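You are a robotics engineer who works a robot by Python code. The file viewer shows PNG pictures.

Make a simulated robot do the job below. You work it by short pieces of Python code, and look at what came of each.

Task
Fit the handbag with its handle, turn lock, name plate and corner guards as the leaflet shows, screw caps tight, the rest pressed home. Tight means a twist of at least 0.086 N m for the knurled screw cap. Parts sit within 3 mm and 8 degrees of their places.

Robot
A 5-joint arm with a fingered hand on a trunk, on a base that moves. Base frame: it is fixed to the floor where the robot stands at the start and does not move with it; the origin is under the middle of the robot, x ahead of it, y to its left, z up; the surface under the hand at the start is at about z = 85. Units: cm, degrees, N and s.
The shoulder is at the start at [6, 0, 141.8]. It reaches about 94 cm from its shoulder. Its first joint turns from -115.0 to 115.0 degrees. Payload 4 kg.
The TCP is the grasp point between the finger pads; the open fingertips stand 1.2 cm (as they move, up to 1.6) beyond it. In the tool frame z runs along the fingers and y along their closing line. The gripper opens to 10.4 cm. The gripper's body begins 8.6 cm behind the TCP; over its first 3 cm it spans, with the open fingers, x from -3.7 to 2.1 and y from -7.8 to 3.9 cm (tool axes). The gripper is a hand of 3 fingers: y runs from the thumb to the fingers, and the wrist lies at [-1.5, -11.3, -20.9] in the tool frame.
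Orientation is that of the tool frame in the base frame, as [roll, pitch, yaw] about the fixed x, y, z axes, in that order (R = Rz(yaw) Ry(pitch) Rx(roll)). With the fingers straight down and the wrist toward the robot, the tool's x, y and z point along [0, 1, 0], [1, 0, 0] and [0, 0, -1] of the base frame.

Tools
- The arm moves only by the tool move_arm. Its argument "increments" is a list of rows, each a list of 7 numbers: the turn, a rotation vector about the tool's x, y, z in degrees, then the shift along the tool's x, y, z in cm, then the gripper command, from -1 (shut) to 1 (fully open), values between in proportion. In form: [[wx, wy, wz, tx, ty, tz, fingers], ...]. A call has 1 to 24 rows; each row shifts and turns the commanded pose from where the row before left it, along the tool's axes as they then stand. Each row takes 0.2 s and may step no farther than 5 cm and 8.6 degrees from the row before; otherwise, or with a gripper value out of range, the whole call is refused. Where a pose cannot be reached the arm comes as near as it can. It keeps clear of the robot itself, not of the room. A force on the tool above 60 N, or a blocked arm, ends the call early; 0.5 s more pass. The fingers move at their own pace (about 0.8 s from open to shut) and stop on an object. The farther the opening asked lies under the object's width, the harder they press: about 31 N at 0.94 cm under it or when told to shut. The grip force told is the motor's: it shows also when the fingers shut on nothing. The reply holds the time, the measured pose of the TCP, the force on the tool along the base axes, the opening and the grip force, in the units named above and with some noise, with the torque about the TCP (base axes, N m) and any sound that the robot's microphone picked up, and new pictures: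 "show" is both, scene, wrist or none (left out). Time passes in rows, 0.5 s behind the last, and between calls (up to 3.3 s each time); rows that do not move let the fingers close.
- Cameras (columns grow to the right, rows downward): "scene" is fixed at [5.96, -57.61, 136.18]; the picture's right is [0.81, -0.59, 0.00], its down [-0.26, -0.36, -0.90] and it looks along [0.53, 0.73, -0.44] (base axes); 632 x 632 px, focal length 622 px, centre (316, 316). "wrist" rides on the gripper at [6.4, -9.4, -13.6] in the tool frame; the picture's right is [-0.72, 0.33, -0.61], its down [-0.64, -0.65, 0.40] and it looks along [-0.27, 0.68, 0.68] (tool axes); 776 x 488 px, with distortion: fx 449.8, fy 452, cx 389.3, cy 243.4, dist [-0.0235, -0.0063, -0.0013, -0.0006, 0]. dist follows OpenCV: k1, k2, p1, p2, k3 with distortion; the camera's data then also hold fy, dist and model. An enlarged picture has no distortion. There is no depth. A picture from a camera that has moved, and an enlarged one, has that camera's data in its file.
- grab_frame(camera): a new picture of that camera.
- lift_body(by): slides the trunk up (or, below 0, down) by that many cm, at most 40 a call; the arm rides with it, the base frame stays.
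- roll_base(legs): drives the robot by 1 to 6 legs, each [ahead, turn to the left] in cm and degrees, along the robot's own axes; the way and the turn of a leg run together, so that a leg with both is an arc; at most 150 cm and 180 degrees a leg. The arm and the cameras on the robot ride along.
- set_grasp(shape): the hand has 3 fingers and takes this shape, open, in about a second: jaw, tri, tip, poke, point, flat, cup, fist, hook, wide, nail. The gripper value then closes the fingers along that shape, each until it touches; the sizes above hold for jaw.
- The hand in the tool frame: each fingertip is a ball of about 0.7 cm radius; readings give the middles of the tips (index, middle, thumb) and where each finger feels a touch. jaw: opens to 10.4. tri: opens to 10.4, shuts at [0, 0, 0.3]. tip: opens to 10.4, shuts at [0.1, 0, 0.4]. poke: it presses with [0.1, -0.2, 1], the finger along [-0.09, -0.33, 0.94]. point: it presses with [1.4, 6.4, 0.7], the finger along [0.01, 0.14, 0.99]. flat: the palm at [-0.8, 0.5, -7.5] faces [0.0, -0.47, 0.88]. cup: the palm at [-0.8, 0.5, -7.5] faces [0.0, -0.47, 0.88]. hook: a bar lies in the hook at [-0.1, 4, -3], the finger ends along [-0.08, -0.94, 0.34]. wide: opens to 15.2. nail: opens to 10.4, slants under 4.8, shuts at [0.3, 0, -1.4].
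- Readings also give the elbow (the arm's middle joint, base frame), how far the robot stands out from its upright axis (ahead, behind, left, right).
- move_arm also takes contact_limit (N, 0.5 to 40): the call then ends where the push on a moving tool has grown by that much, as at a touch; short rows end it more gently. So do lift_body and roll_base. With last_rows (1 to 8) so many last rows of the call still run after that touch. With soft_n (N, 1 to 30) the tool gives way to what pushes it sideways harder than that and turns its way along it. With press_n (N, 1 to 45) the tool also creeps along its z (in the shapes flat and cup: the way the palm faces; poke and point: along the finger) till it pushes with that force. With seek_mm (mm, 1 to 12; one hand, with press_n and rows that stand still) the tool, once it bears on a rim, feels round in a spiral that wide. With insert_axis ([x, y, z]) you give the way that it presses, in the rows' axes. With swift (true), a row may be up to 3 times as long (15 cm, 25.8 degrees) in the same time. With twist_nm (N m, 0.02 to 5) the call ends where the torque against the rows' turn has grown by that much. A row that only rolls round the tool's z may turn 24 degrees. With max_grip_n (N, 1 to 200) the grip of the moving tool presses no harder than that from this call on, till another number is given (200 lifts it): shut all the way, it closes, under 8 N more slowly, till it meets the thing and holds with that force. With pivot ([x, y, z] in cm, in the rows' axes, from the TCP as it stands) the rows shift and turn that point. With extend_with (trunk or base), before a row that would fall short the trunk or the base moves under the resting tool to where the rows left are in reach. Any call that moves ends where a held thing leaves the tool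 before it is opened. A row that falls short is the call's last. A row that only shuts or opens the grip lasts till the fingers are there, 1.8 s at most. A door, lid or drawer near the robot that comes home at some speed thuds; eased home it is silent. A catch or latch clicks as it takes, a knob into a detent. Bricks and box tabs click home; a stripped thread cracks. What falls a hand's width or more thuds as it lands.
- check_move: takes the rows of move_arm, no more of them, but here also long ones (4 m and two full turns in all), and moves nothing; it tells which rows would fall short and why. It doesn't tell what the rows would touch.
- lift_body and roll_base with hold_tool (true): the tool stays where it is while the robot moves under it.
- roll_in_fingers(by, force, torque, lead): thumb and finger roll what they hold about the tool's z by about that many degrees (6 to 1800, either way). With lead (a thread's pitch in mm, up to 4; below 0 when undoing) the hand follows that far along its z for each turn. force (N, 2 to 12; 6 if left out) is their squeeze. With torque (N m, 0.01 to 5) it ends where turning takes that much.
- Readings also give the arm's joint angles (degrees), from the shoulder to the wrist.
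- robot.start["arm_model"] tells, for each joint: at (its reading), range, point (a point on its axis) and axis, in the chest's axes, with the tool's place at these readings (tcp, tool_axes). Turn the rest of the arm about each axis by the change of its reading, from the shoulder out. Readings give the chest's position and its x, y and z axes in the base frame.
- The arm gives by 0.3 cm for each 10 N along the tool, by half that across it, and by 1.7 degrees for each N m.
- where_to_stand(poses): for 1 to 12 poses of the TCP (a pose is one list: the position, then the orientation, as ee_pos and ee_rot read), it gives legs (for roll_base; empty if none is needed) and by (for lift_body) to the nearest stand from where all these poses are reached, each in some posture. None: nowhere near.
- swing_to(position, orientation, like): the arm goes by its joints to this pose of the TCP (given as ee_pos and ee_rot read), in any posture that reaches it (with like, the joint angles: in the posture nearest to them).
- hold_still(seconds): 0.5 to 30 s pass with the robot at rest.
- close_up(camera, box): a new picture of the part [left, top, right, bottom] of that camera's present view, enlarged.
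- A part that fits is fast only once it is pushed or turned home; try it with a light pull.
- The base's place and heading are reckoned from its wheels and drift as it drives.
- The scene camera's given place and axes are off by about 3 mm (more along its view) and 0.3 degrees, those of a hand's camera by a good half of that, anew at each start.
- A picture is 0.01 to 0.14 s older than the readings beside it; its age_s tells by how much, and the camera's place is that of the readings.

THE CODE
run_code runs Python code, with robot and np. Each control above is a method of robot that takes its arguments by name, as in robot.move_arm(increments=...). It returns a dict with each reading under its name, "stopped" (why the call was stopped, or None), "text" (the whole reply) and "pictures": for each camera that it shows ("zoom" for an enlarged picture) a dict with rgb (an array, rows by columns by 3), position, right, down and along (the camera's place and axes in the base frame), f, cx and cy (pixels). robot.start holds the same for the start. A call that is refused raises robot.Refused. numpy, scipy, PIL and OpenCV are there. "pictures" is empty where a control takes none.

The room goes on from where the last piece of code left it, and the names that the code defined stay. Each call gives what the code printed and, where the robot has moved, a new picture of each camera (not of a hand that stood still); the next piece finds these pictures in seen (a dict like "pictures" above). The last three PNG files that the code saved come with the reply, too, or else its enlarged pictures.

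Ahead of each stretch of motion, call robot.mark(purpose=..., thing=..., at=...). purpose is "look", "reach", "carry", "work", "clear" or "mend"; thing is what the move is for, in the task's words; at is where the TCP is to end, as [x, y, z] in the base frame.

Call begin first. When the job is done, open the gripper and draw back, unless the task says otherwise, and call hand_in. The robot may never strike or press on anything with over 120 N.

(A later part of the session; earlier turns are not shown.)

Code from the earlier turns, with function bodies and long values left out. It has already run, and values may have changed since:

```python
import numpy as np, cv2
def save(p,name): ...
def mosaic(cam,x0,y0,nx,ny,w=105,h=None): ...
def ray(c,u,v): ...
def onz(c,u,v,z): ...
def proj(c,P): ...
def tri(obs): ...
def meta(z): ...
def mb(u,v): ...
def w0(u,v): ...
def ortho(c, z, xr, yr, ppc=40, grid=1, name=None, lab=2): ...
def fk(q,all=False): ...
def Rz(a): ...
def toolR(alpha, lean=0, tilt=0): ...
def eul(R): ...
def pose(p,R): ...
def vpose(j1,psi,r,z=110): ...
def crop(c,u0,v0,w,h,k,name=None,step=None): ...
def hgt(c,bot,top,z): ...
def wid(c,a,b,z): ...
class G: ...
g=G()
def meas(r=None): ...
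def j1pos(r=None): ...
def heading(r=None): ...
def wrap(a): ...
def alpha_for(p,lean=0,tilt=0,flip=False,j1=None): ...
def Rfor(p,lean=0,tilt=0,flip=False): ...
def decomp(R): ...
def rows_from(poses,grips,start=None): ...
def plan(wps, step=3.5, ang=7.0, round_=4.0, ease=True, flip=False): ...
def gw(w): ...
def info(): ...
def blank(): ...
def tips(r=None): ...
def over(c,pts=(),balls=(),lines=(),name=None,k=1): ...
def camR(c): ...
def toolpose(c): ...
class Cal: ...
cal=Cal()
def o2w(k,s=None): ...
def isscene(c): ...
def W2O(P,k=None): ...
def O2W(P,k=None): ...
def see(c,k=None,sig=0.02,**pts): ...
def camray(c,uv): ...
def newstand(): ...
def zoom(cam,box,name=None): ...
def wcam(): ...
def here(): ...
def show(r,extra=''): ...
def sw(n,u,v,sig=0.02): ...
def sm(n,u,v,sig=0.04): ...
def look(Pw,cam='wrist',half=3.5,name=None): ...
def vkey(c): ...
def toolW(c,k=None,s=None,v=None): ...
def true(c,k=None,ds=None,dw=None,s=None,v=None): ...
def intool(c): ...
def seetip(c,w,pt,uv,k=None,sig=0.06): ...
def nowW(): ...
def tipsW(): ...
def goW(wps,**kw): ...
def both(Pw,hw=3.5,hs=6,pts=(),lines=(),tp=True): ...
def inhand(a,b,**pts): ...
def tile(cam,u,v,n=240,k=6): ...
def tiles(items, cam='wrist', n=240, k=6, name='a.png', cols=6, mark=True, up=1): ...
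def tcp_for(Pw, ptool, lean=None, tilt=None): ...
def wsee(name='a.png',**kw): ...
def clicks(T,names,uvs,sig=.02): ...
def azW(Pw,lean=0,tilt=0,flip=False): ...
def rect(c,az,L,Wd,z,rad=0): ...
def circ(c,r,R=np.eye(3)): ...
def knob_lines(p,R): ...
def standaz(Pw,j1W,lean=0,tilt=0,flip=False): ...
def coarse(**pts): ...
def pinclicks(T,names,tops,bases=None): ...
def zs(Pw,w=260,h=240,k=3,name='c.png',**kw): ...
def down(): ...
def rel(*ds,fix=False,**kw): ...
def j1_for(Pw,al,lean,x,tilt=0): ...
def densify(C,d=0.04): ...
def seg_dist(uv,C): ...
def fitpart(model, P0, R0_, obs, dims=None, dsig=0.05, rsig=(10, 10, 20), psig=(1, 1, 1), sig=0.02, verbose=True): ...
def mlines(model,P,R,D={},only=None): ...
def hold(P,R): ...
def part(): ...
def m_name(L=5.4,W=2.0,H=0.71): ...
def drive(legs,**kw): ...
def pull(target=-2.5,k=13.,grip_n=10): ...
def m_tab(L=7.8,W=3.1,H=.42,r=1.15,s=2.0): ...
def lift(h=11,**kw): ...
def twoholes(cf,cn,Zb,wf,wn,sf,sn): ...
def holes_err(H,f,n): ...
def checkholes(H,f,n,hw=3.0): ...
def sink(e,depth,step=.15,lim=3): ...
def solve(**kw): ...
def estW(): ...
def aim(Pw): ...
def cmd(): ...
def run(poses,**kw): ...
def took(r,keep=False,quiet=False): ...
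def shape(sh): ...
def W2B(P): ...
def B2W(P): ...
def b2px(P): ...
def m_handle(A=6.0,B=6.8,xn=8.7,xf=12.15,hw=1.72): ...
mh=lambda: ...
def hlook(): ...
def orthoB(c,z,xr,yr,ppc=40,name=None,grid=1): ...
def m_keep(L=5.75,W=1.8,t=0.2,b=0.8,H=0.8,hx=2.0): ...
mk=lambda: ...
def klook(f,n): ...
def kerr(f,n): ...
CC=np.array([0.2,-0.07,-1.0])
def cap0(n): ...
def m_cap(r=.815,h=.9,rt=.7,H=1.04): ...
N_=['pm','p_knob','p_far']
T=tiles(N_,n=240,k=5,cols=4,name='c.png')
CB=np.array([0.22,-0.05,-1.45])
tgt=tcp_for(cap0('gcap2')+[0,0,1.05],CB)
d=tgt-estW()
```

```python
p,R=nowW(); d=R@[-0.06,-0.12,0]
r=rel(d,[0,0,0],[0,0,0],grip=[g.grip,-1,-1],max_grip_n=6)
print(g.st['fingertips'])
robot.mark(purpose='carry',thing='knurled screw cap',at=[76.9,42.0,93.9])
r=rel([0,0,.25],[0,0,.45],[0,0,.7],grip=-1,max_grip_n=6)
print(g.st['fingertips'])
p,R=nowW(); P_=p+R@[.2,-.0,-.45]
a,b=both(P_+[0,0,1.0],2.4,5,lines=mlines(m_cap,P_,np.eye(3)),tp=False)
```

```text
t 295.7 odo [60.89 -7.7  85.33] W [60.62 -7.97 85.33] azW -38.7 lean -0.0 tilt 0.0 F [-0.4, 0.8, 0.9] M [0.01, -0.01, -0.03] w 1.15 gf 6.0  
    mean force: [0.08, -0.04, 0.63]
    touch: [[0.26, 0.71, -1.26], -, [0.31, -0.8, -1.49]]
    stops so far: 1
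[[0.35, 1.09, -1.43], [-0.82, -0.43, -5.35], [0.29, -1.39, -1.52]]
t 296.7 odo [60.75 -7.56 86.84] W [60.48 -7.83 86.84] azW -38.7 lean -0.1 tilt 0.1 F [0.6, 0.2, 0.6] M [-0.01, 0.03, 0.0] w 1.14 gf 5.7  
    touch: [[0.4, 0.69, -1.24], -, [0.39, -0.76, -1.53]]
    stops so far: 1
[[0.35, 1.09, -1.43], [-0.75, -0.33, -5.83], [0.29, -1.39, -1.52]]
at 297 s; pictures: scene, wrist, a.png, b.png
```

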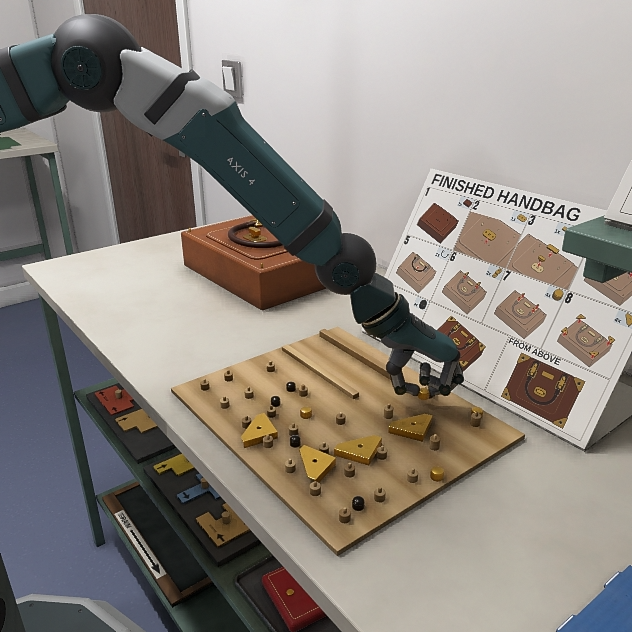

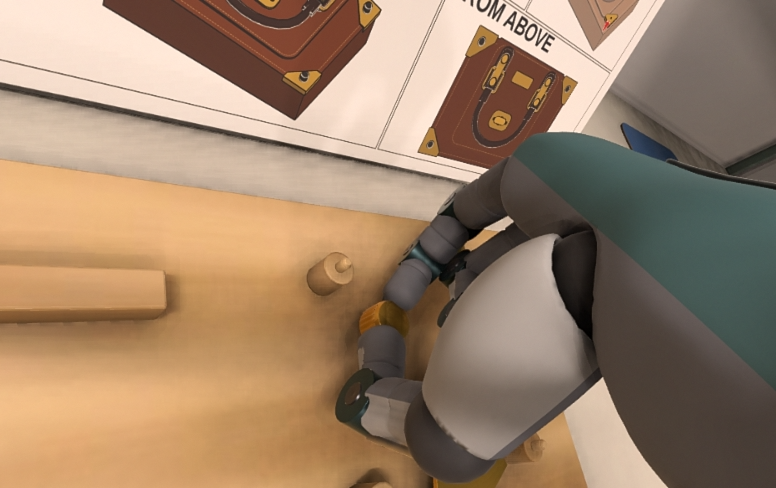

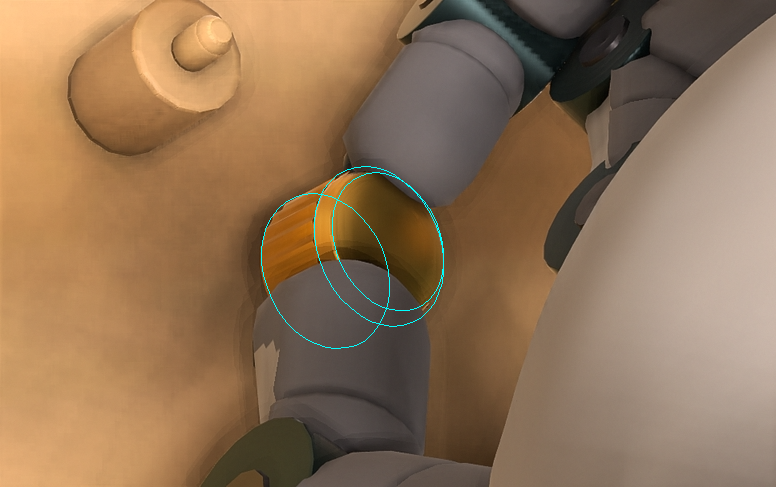

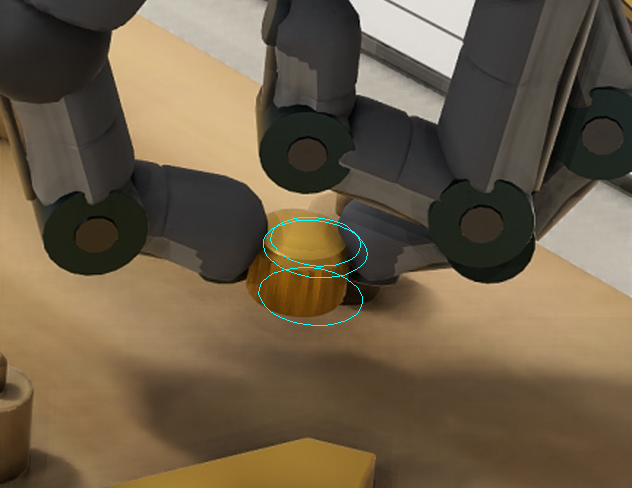

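```python
hold(p+R@[.2,-.08,-.5],np.eye(3)); g.Rt=R.T@Rz(decomp(R)[0])
p0=estW(); tgt=tcp_for(cal.L['sfr_t']+[0,0,.55],g.Pt); print(tgt,azW(tgt))
r=goW([p0+[-.5,.5,4],[63,12,97.5],[73,34,98],tgt+[-.2,-.6,2.2],tgt],grip=-1,step=4.0,round_=5)
def caplook(n,hw=2.4):
    P_,R_=part(); print('cap',P_,eul(R_))
    Za=look(P_+[0,0,.3],'wrist',hw); Zb=look(P_,'scene',5.0); Zb=crop(Zb,156,186,320,240,3.5)
    L=mlines(m_cap,P_,R_); pts=[cal.L[n+e] for e in ('_t','_b')]
    over(true(Za),lines=L,pts=pts,name='a.png'); over(true(Zb),lines=L,pts=pts,name='b.png'); return Za,Zb
Za,Zb=caplook('sfr')
N_=['sfl','snl','snr','pr']; T=tiles(N_,n=280,k=5,cols=6,name='c.png')
```

```text
in hand [ 0.2  -0.08 -0.5 ] part rpy now [0. 0. 0.] tool az -38.7
[76.985 42.027 94.911] 4.059570356231985
t 300.6 odo [77.05 42.31 95.12] W [76.99 41.98 95.12] azW 3.9 lean -0.1 tilt -0.2 F [0.2, -0.3, -0.1] M [-0.08, 0.0, -0.01] w 1.11 gf 5.9  
    touch: [[0.36, 0.67, -1.26], -, [0.34, -0.85, -1.52]]
    stops so far: 1
cap [76.891 42.191 95.536] [ 0.003 -0.26   3.892]
at 301 s; pictures: scene, wrist, a.png, b.png, c.png
```

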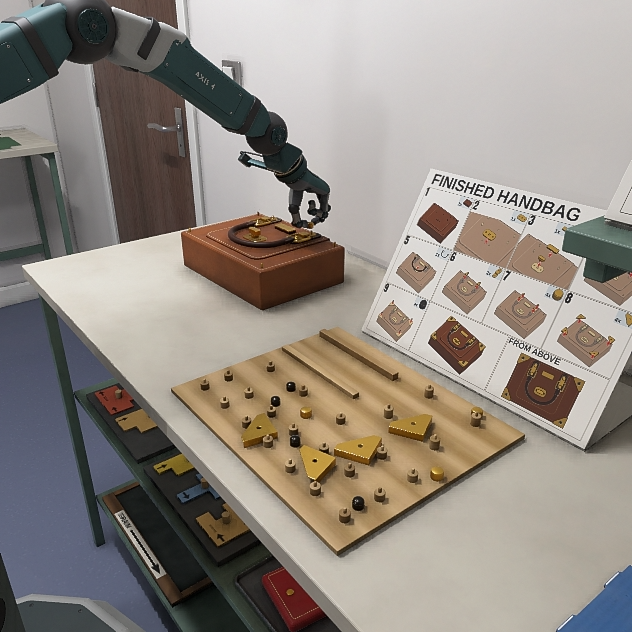

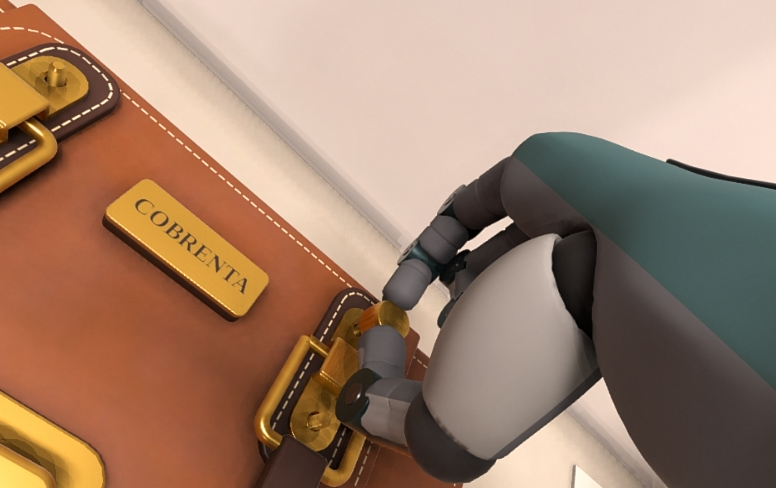

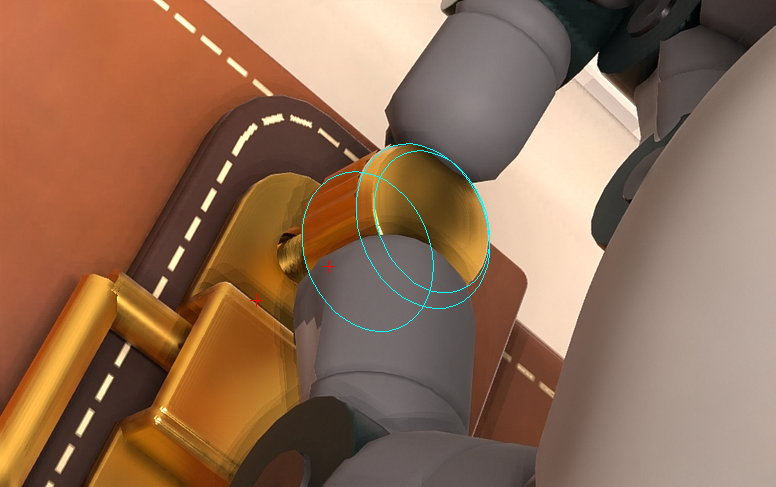

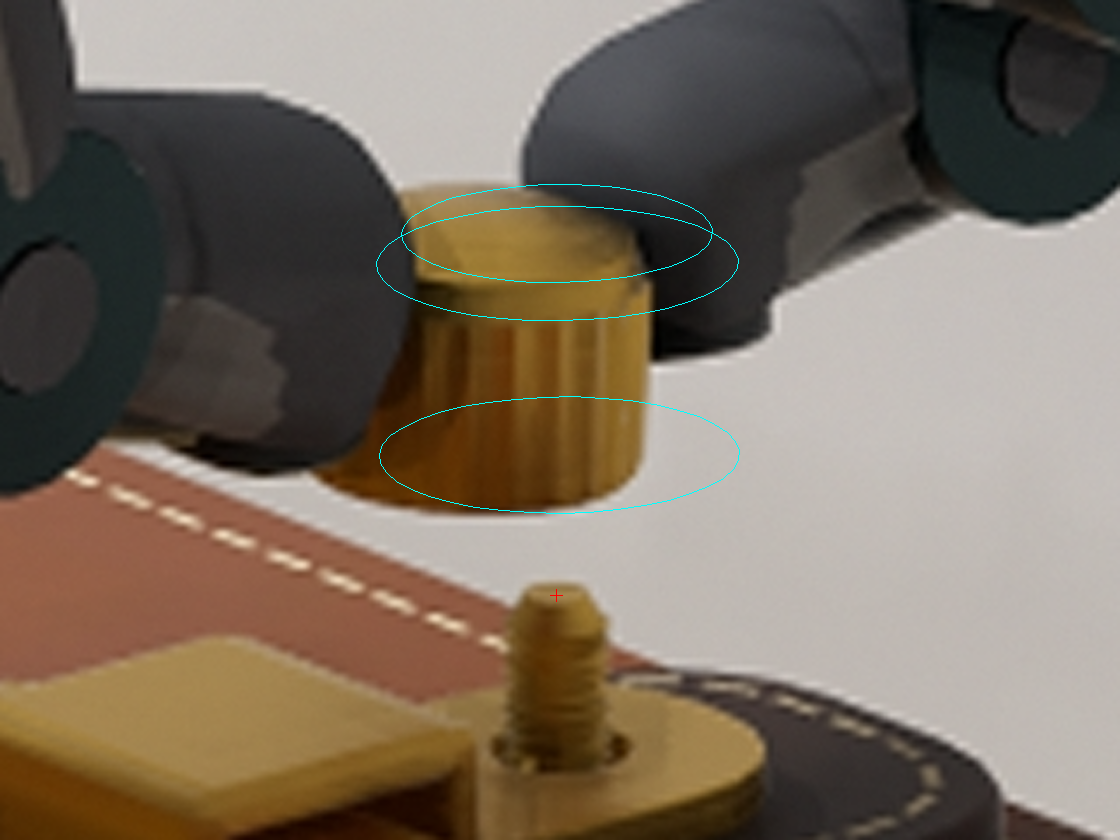

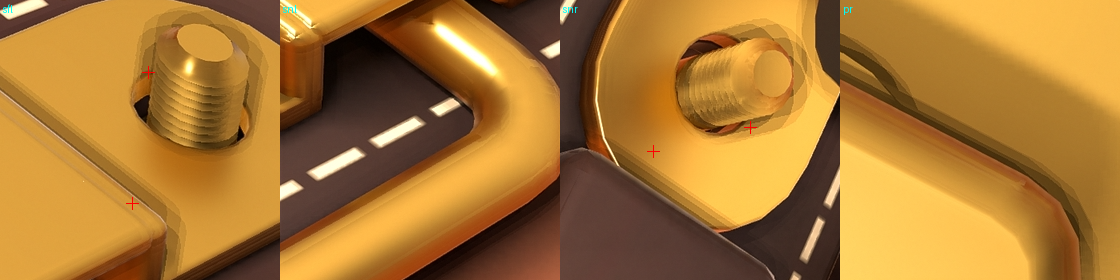

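```python
P_,R_=part(); pinclicks(T,N_,[(203,44),None,(772,73),None]); solve(only=cal.k)
a=true(Za); s=true(Zb); P_,R_=part()
obs=[(s,'bot',[(480,515),(640,470),(330,480),(580,505)]),(s,'sh',[(520,322),(651,280),(440,315)]),(s,'top',[(520,285),(480,184),(633,238)]),
     (a,'bot',[(302,225),(325,182)]),(a,'sh',[(357,200),(385,147)]),(a,'top',[(374,205),(488,240),(472,283),(425,153)])]
P_,R_,_=fitpart(m_cap,P_,R_,obs,rsig=(8,8,.1),psig=(.3,.3,.3)); hold(P_,R_)
L=mlines(m_cap,P_,R_); over(a,lines=L,name='a.png'); over(s,lines=L,name='b.png')
e=cal.L['sfr_t']-P_; print(e)
```

```text
rms cm 0.038 worst [(('p_knob', 17, 'W'), [0.06, -0.04]), (('p3', 17, 'W'), [-0.05, -0.02]), (('pm', 17, 'W'), [0.04, 0.03])]
stand 17 [-0.295 -0.223 -0.062] view [-0.153 -0.057 -0.093 -0.018  0.001  0.026]
fit P [76.386 42.224 95.625] rpy [1.522 2.513 4.134] {} rms 0.015 max 0.032 sd [0.024 0.015 0.009 0.812 1.227 0.1  ]
in hand [ 0.285 -0.203 -0.598] part rpy now [1.522 2.513 4.134] tool az 4.1
[ 0.505 -0.003 -0.764]
at 301 s; pictures: a.png, b.png
```

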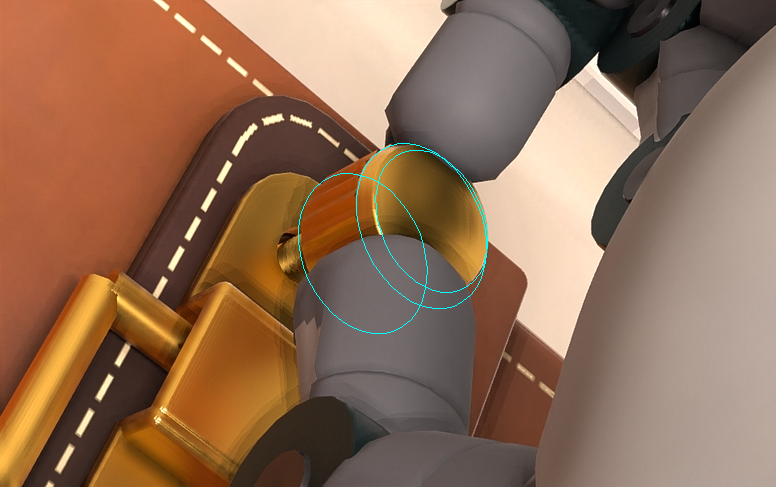

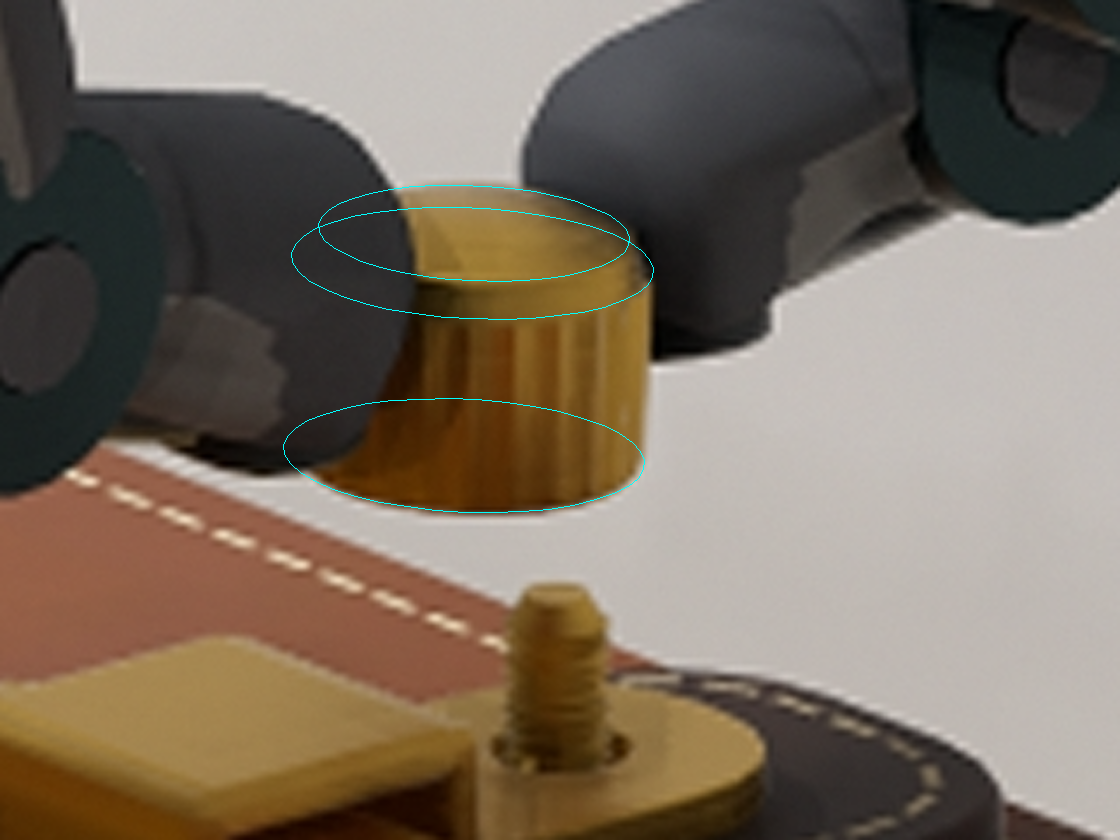

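```python
r=rel([e[0]*.6,e[1]*.6,-0.2],[e[0]*.4,e[1]*.4,-.3],[0,0,0],grip=-1)
Za,Zb=caplook('sfr'); T=tiles(N_,n=280,k=5,cols=6,name='c.png')
```

```text
t 301.4 odo [77.56 42.13 94.6 ] W [77.28 41.82 94.6 ] azW 4.0 lean -0.1 tilt -0.2 F [-0.5, 0.1, -0.8] M [0.01, 0.02, 0.0] w 1.11 gf 5.8  
    touch: [[0.32, 0.7, -1.27], -, [0.31, -0.84, -1.41]]
    stops so far: 1
cap [76.934 42.189 95.144] [1.515 2.565 3.993]
at 301 s; pictures: scene, wrist, a.png, b.png, c.png
```

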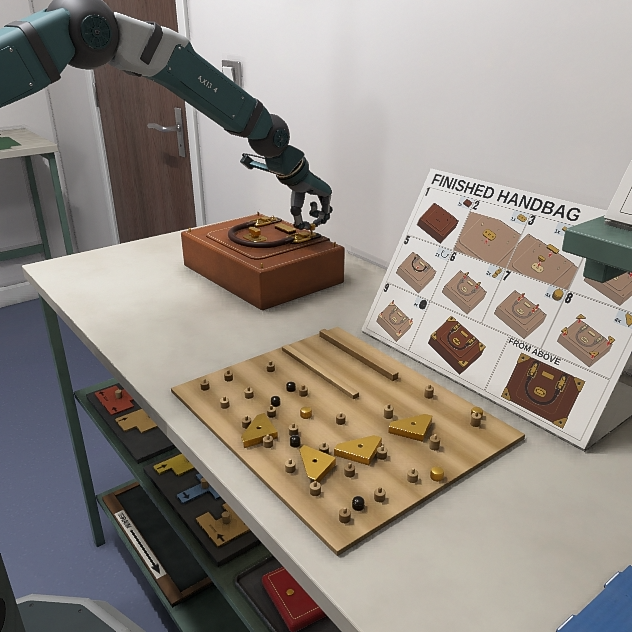

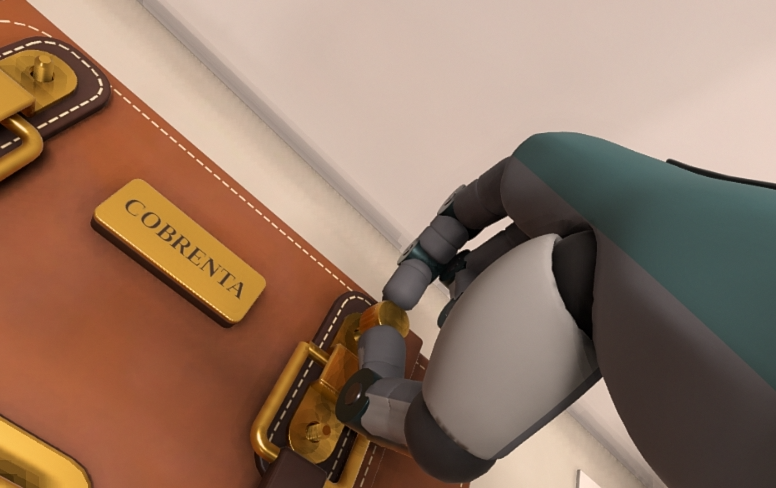

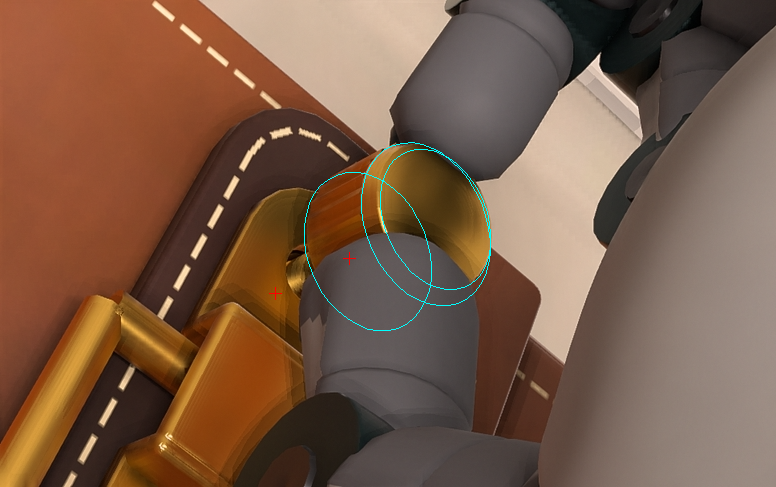

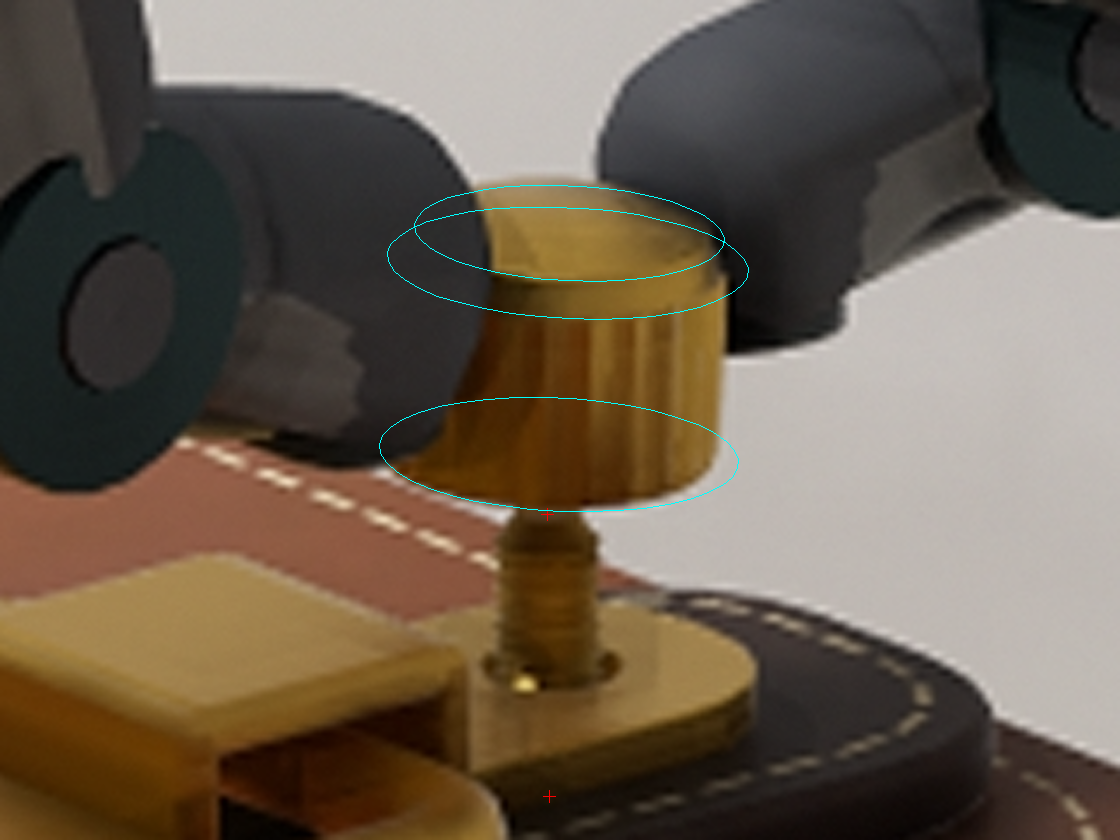

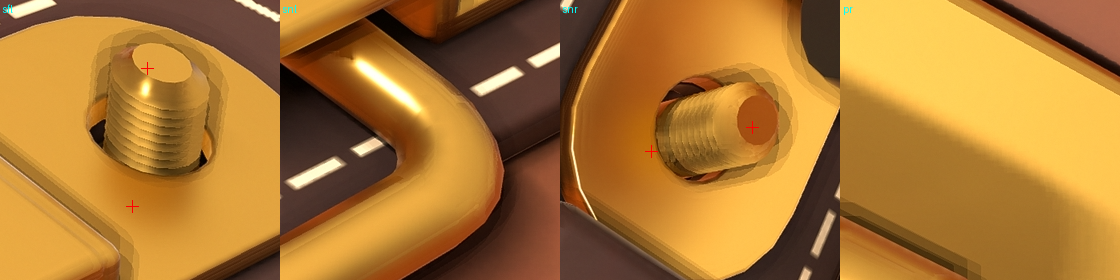

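```python
pinclicks(T,N_,[(162,62),None,(757,120),None]); solve(only=cal.k)
P_,R_=part(); e=cal.L['sfr_t']-P_; print(e)
r=rel([e[0],e[1],-0.15],*[[0,0,-.12]]*7,contact_limit=2.0,grip=-1)
Za,Zb=caplook('sfr')
```

```text
rms cm 0.036 worst [(('p_knob', 17, 'W'), [0.06, -0.04]), (('p3', 17, 'W'), [-0.06, -0.02]), (('pm', 17, 'W'), [0.05, 0.03])]
stand 17 [-0.361 -0.282  0.014] view [-0.1    0.058 -0.07  -0.024  0.002  0.045]
[ 0.016  0.027 -0.271]
t 303.1 odo [77.7  42.28 93.96] W [77.34 42.01 93.96] azW 4.1 lean 0.0 tilt -0.2 F [-0.8, -1.1, -0.4] M [0.01, -0.05, 0.0] w 1.10 gf 6.2 STOP: stopped in row 6: the force on the tool changed by as much as was asked; the commanded pose now lies on the row's line, as far along as the tool got 
    touch: [[0.29, 0.68, -1.32], -, [0.19, -0.84, -1.39]]
    stops so far: 1
    stopped in row 6: the force on the tool changed by as much as was asked; the commanded pose now lies on the row's line, as far along as the tool got
cap [77.112 42.282 94.554] [1.639 2.527 4.183]
at 303 s; pictures: scene, wrist, a.png, b.png
```

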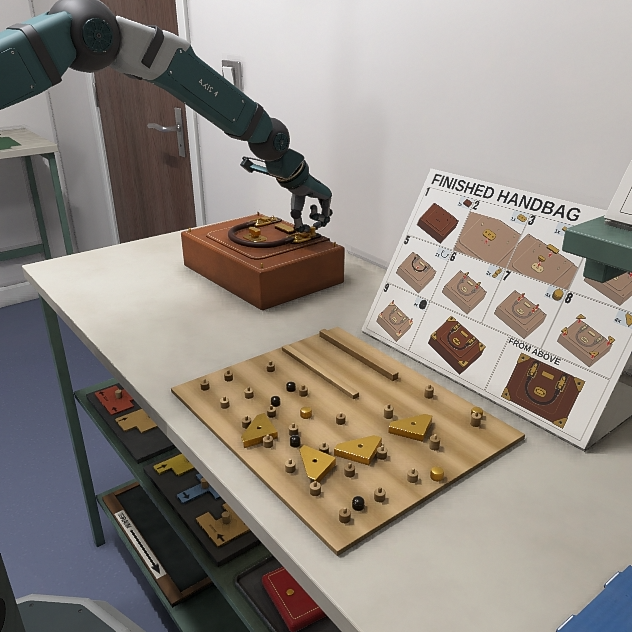

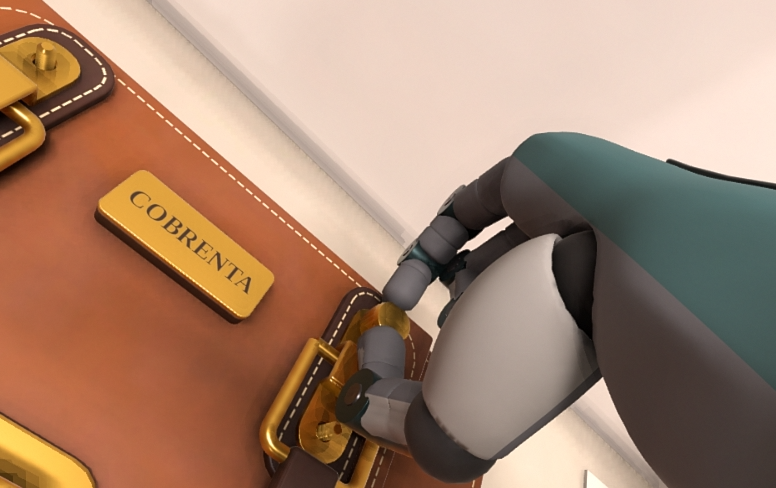

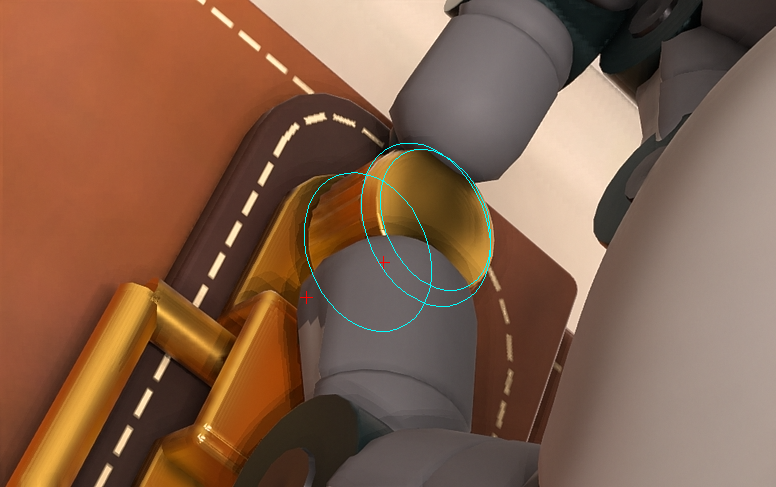

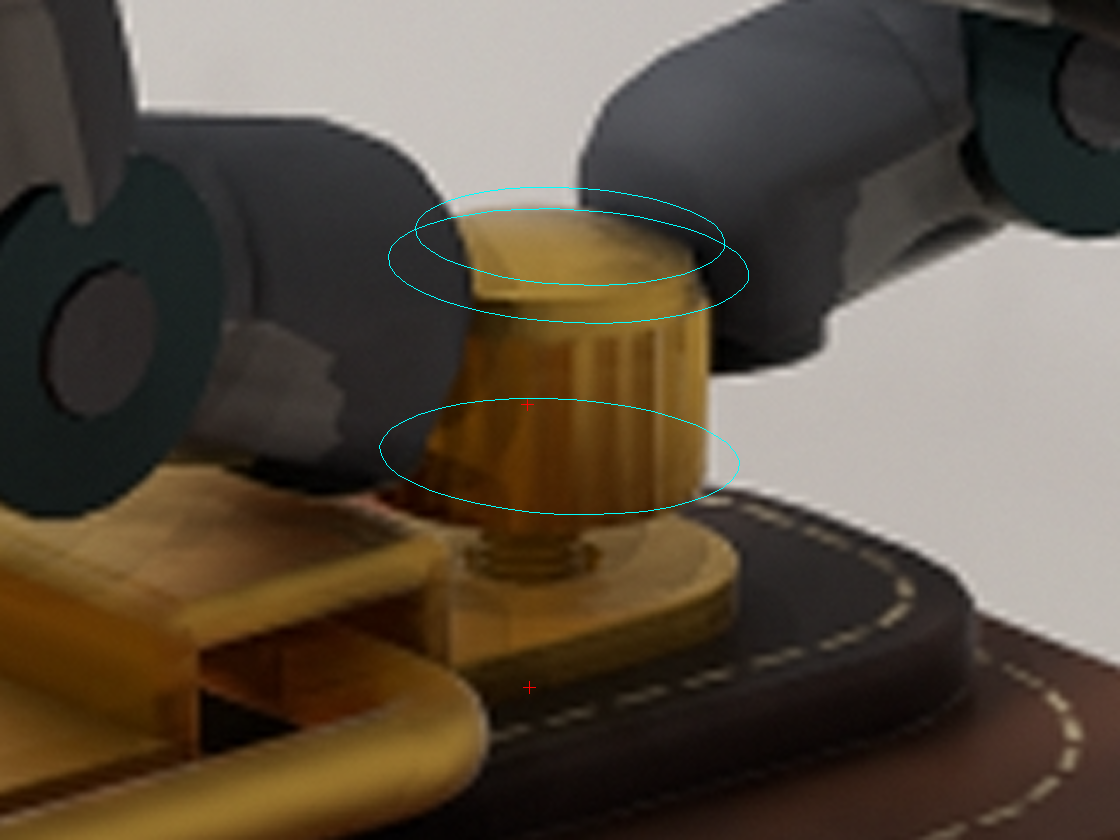

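```python
robot.mark(purpose='work',thing='knurled screw cap',at=[77.1,42.0,93.9])
def capz(n,name='b.png',zb=94.11):
    c=cal.L[n+'_t']*[1,1,0]+[0,0,zb]; Zb=look(c+[0,0,.5],'scene',5.0); Zb=crop(Zb,156,196,320,240,3.5)
    over(true(Zb),lines=mlines(m_cap,c,np.eye(3)),name=name); return Zb
r=robot.roll_in_fingers(by=180,force=6,torque=0.1,lead=0.8); took(r); print(r['fingertips'])
Zb=capz('sfr'); Za=look(cal.L['sfr_t'],'wrist',2.4,'a.png')
```

```text
t 315.8 odo [77.73 42.32 93.95] W [77.36 42.05 93.95] azW 4.2 lean 0.0 tilt -0.2 F [-0.6, 0.0, 0.5] M [0.02, -0.01, -0.04] w 1.84 gf 0.1  
    touch: [-, -, [0.07, -0.88, -1.49]]
    stops so far: 1
    fingers rolled: 179.0
    strokes: 6
[[0.72, 1.57, -1.34], [-0.81, -0.35, -5.13], [-0.09, -1.66, -1.52]]
at 316 s; pictures: scene, wrist, b.png, a.png
```

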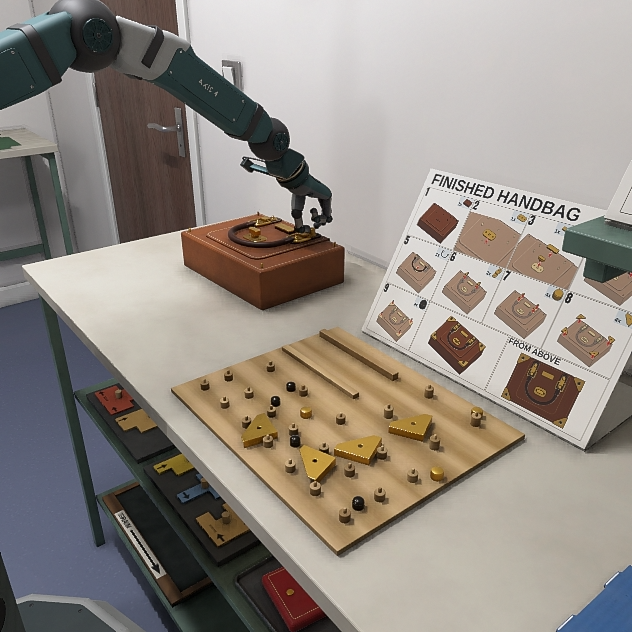

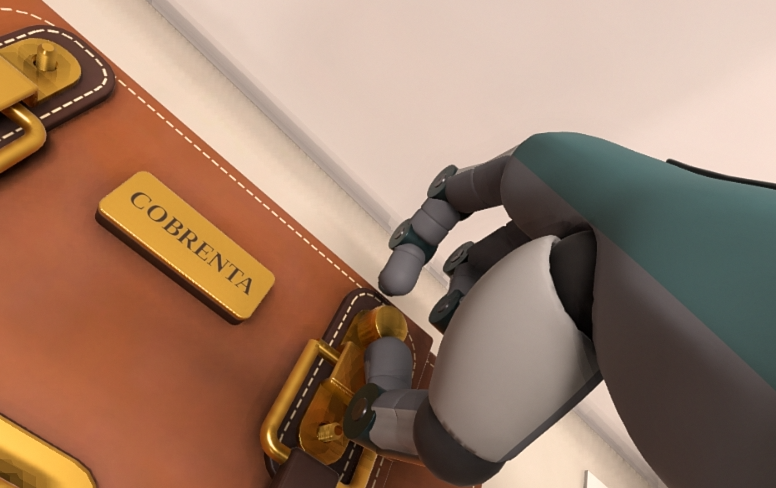

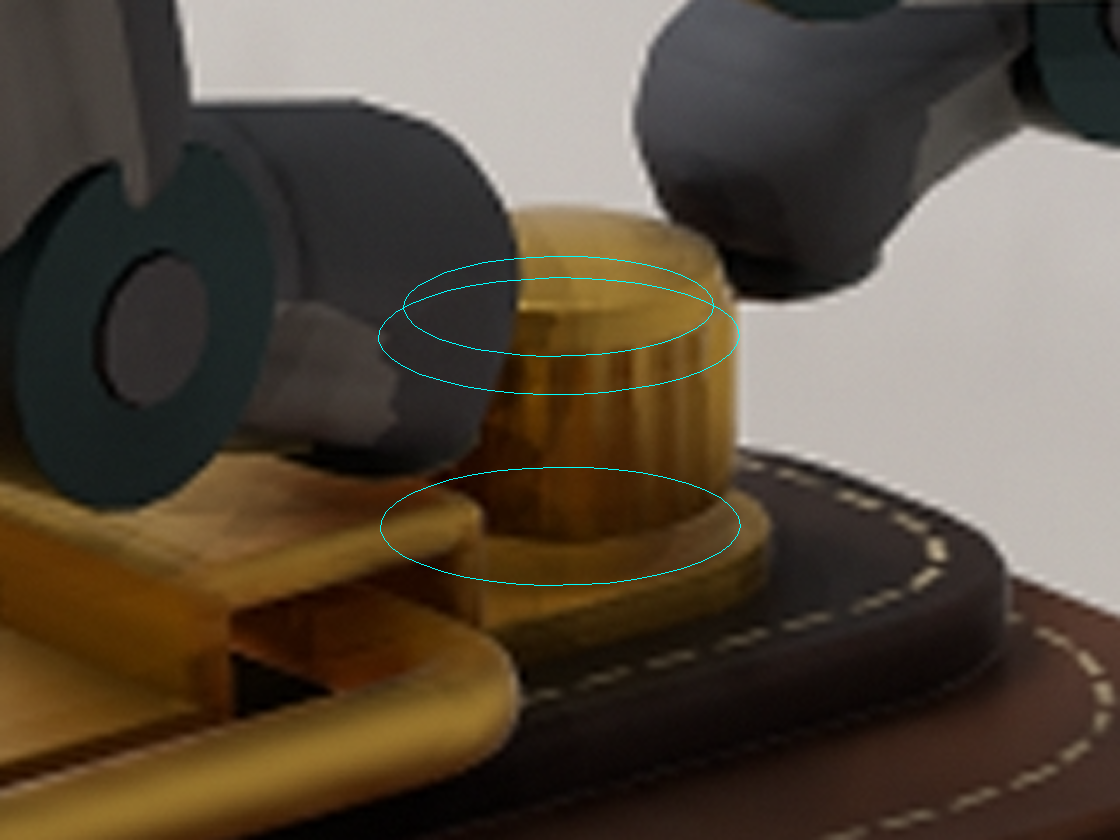

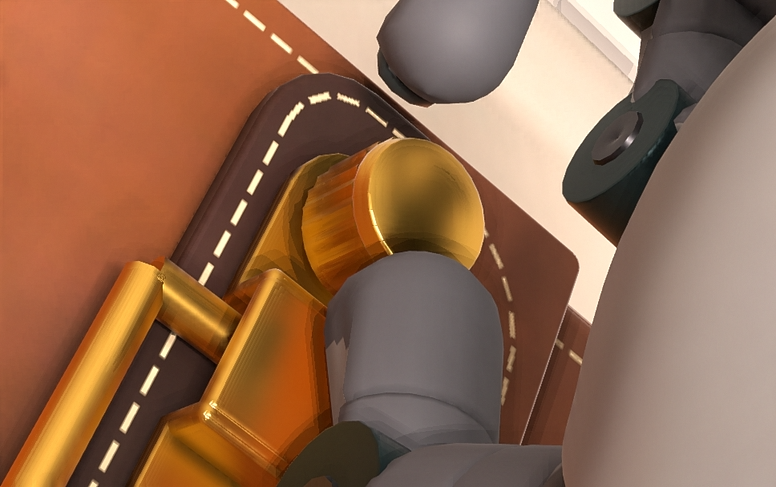

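```python
def capheight(Zb,n):
    pass
g.grip=gw(1.84)
r=rel([-0.15,-0.01,-0.03],grip=gw(1.84))
print(r['fingertips'])
r=robot.roll_in_fingers(by=240,force=8,torque=0.1,lead=0.3); took(r); print(r['fingertips'])
Zb=capz('sfr'); Za=look(cal.L['sfr_t'],'wrist',2.4,'a.png')
```

```text
t 316.5 odo [77.41 42.48 93.98] W [77.04 42.22 93.98] azW 4.1 lean 0.0 tilt -0.1 F [-0.6, -0.3, 0.0] M [-0.02, 0.01, 0.01] w 1.87 gf 0.0  
    stops so far: 1
[[0.22, 1.64, -1.26], [-0.98, -0.42, -4.65], [0.35, -1.7, -1.51]]
t 333.2 odo [77.39 42.5  93.93] W [77.03 42.24 93.93] azW 4.1 lean 0.0 tilt -0.1 F [0.9, 0.2, 0.4] M [-0.01, 0.0, 0.01] w 1.80 gf 0.1  
    mean force: [0.75, 0.26, 0.21]
    stops so far: 1
    fingers rolled: 239.0
    strokes: 7
[[0.87, 1.58, -1.35], [-0.84, -0.26, -5.08], [-0.2, -1.64, -1.47]]
at 333 s; pictures: scene, wrist, b.png, a.png
```

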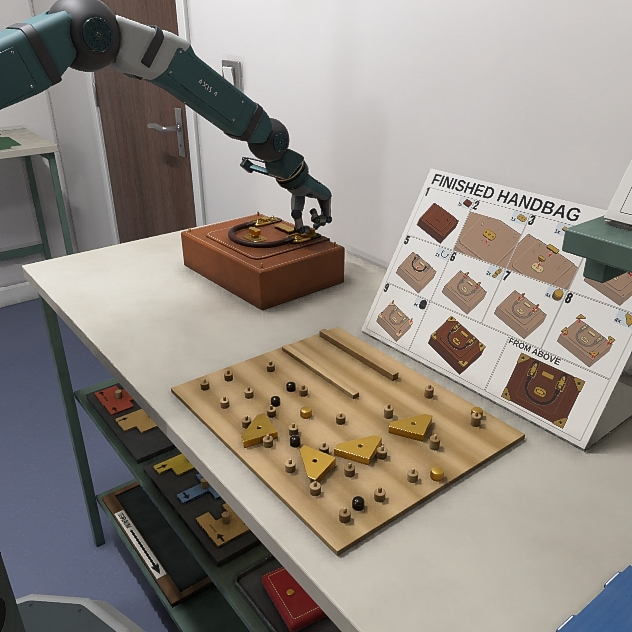

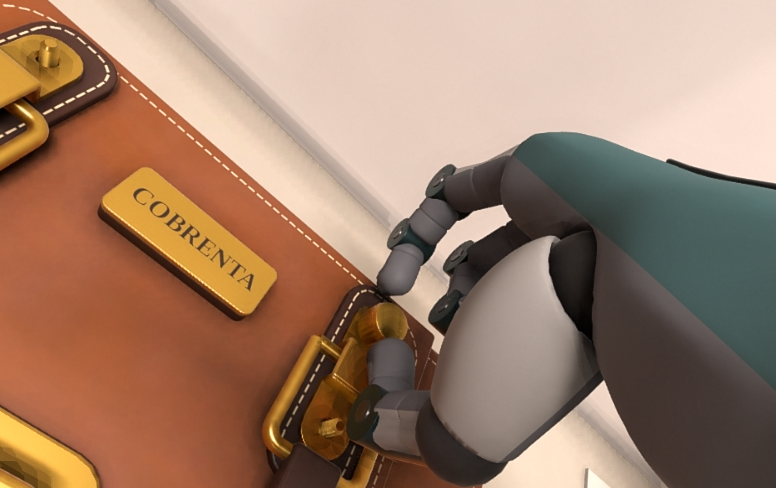

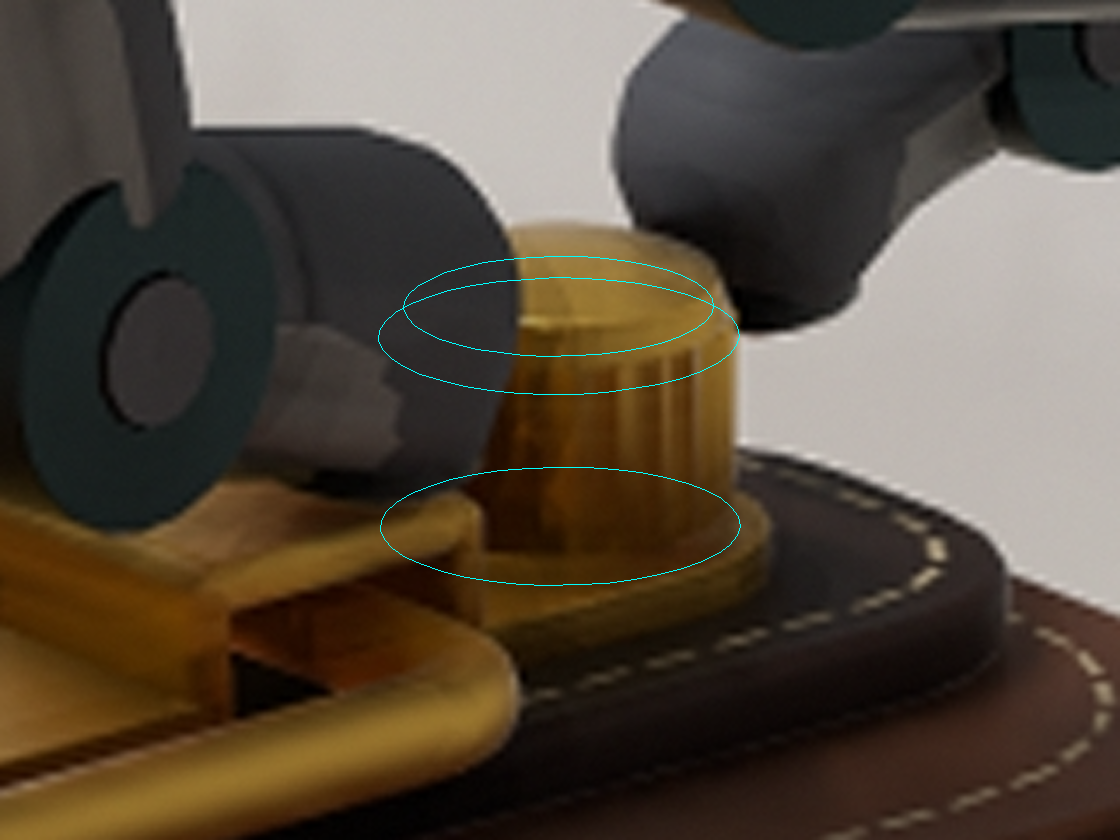

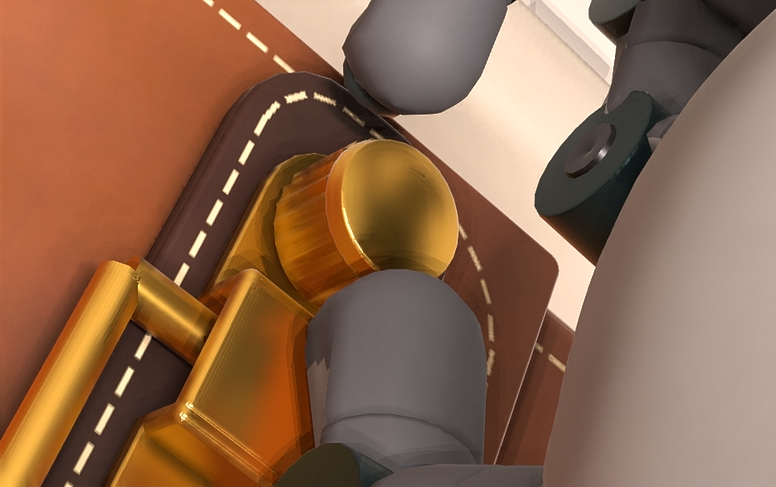

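```python
r=robot.roll_in_fingers(by=600,force=8,torque=0.1,lead=0.3); took(r); print(r['fingertips']); print(r['text'])
Zb=capz('sfr'); Za=look(cal.L['sfr_t'],'wrist',2.4,'a.png')
```

```text
t 369.7 odo [77.53 42.19 94.19] W [77.17 41.92 94.19] azW 4.1 lean 0.1 tilt -0.2 F [0.2, -1.1, 0.6] M [0.04, 0.01, 0.07] w 0.88 gf 9.1 STOP: the wrist has no room to roll 
    mean force: [1.09, -0.95, 0.96]
    touch: [[0.22, 0.72, -0.83], -, [0.23, -0.86, -0.83]]
    stops so far: 1
    fingers rolled: 518.0
    strokes: 14
    stopped: the wrist has no room to roll
[[0.25, 1.18, -1.31], [-0.75, -0.31, -5.77], [0.22, -1.38, -1.55]]
time_s: 369.7
ee_pos: [77.67, 42.31, 94.16]
ee_rot: [179.9, -0.1, 94.1]
force: [0.2, -1.1, 0.6]
mean force: [1.09, -0.95, 0.96]
moment: [0.04, 0.01, 0.07]
gripper_width: 0.88
grasp_force: 9.1
shape: nail
fingertips: [[0.25, 1.18, -1.31], [-0.75, -0.31, -5.77], [0.22, -1.38, -1.55]]
touch: [[0.22, 0.72, -0.83], -, [0.23, -0.86, -0.83]]
joint angles: [44.6, 60.9, 0.0, 65.4, 0.0, 16.6, 0.1]
elbow: [35.75, 37.81, 133.23]
trunk travel left (down, up): [-71.1, 27.9]
robot x, y, heading: [0.49, 30.74, 48.7]
stands out: [64.0, 28.6, 32.6, 55.2]
chest position: [0.29, 30.84, 119.85]
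chest axes: [[0.6584, 0.7526, 0.0001], [-0.7526, 0.6584, 0.0002], [0.0001, -0.0002, 1.0]]
stops so far: 1
fingers rolled: 518.0
strokes: 14
stopped: the wrist has no room to roll
at 370 s; pictures: scene, wrist, b.png, a.png
```

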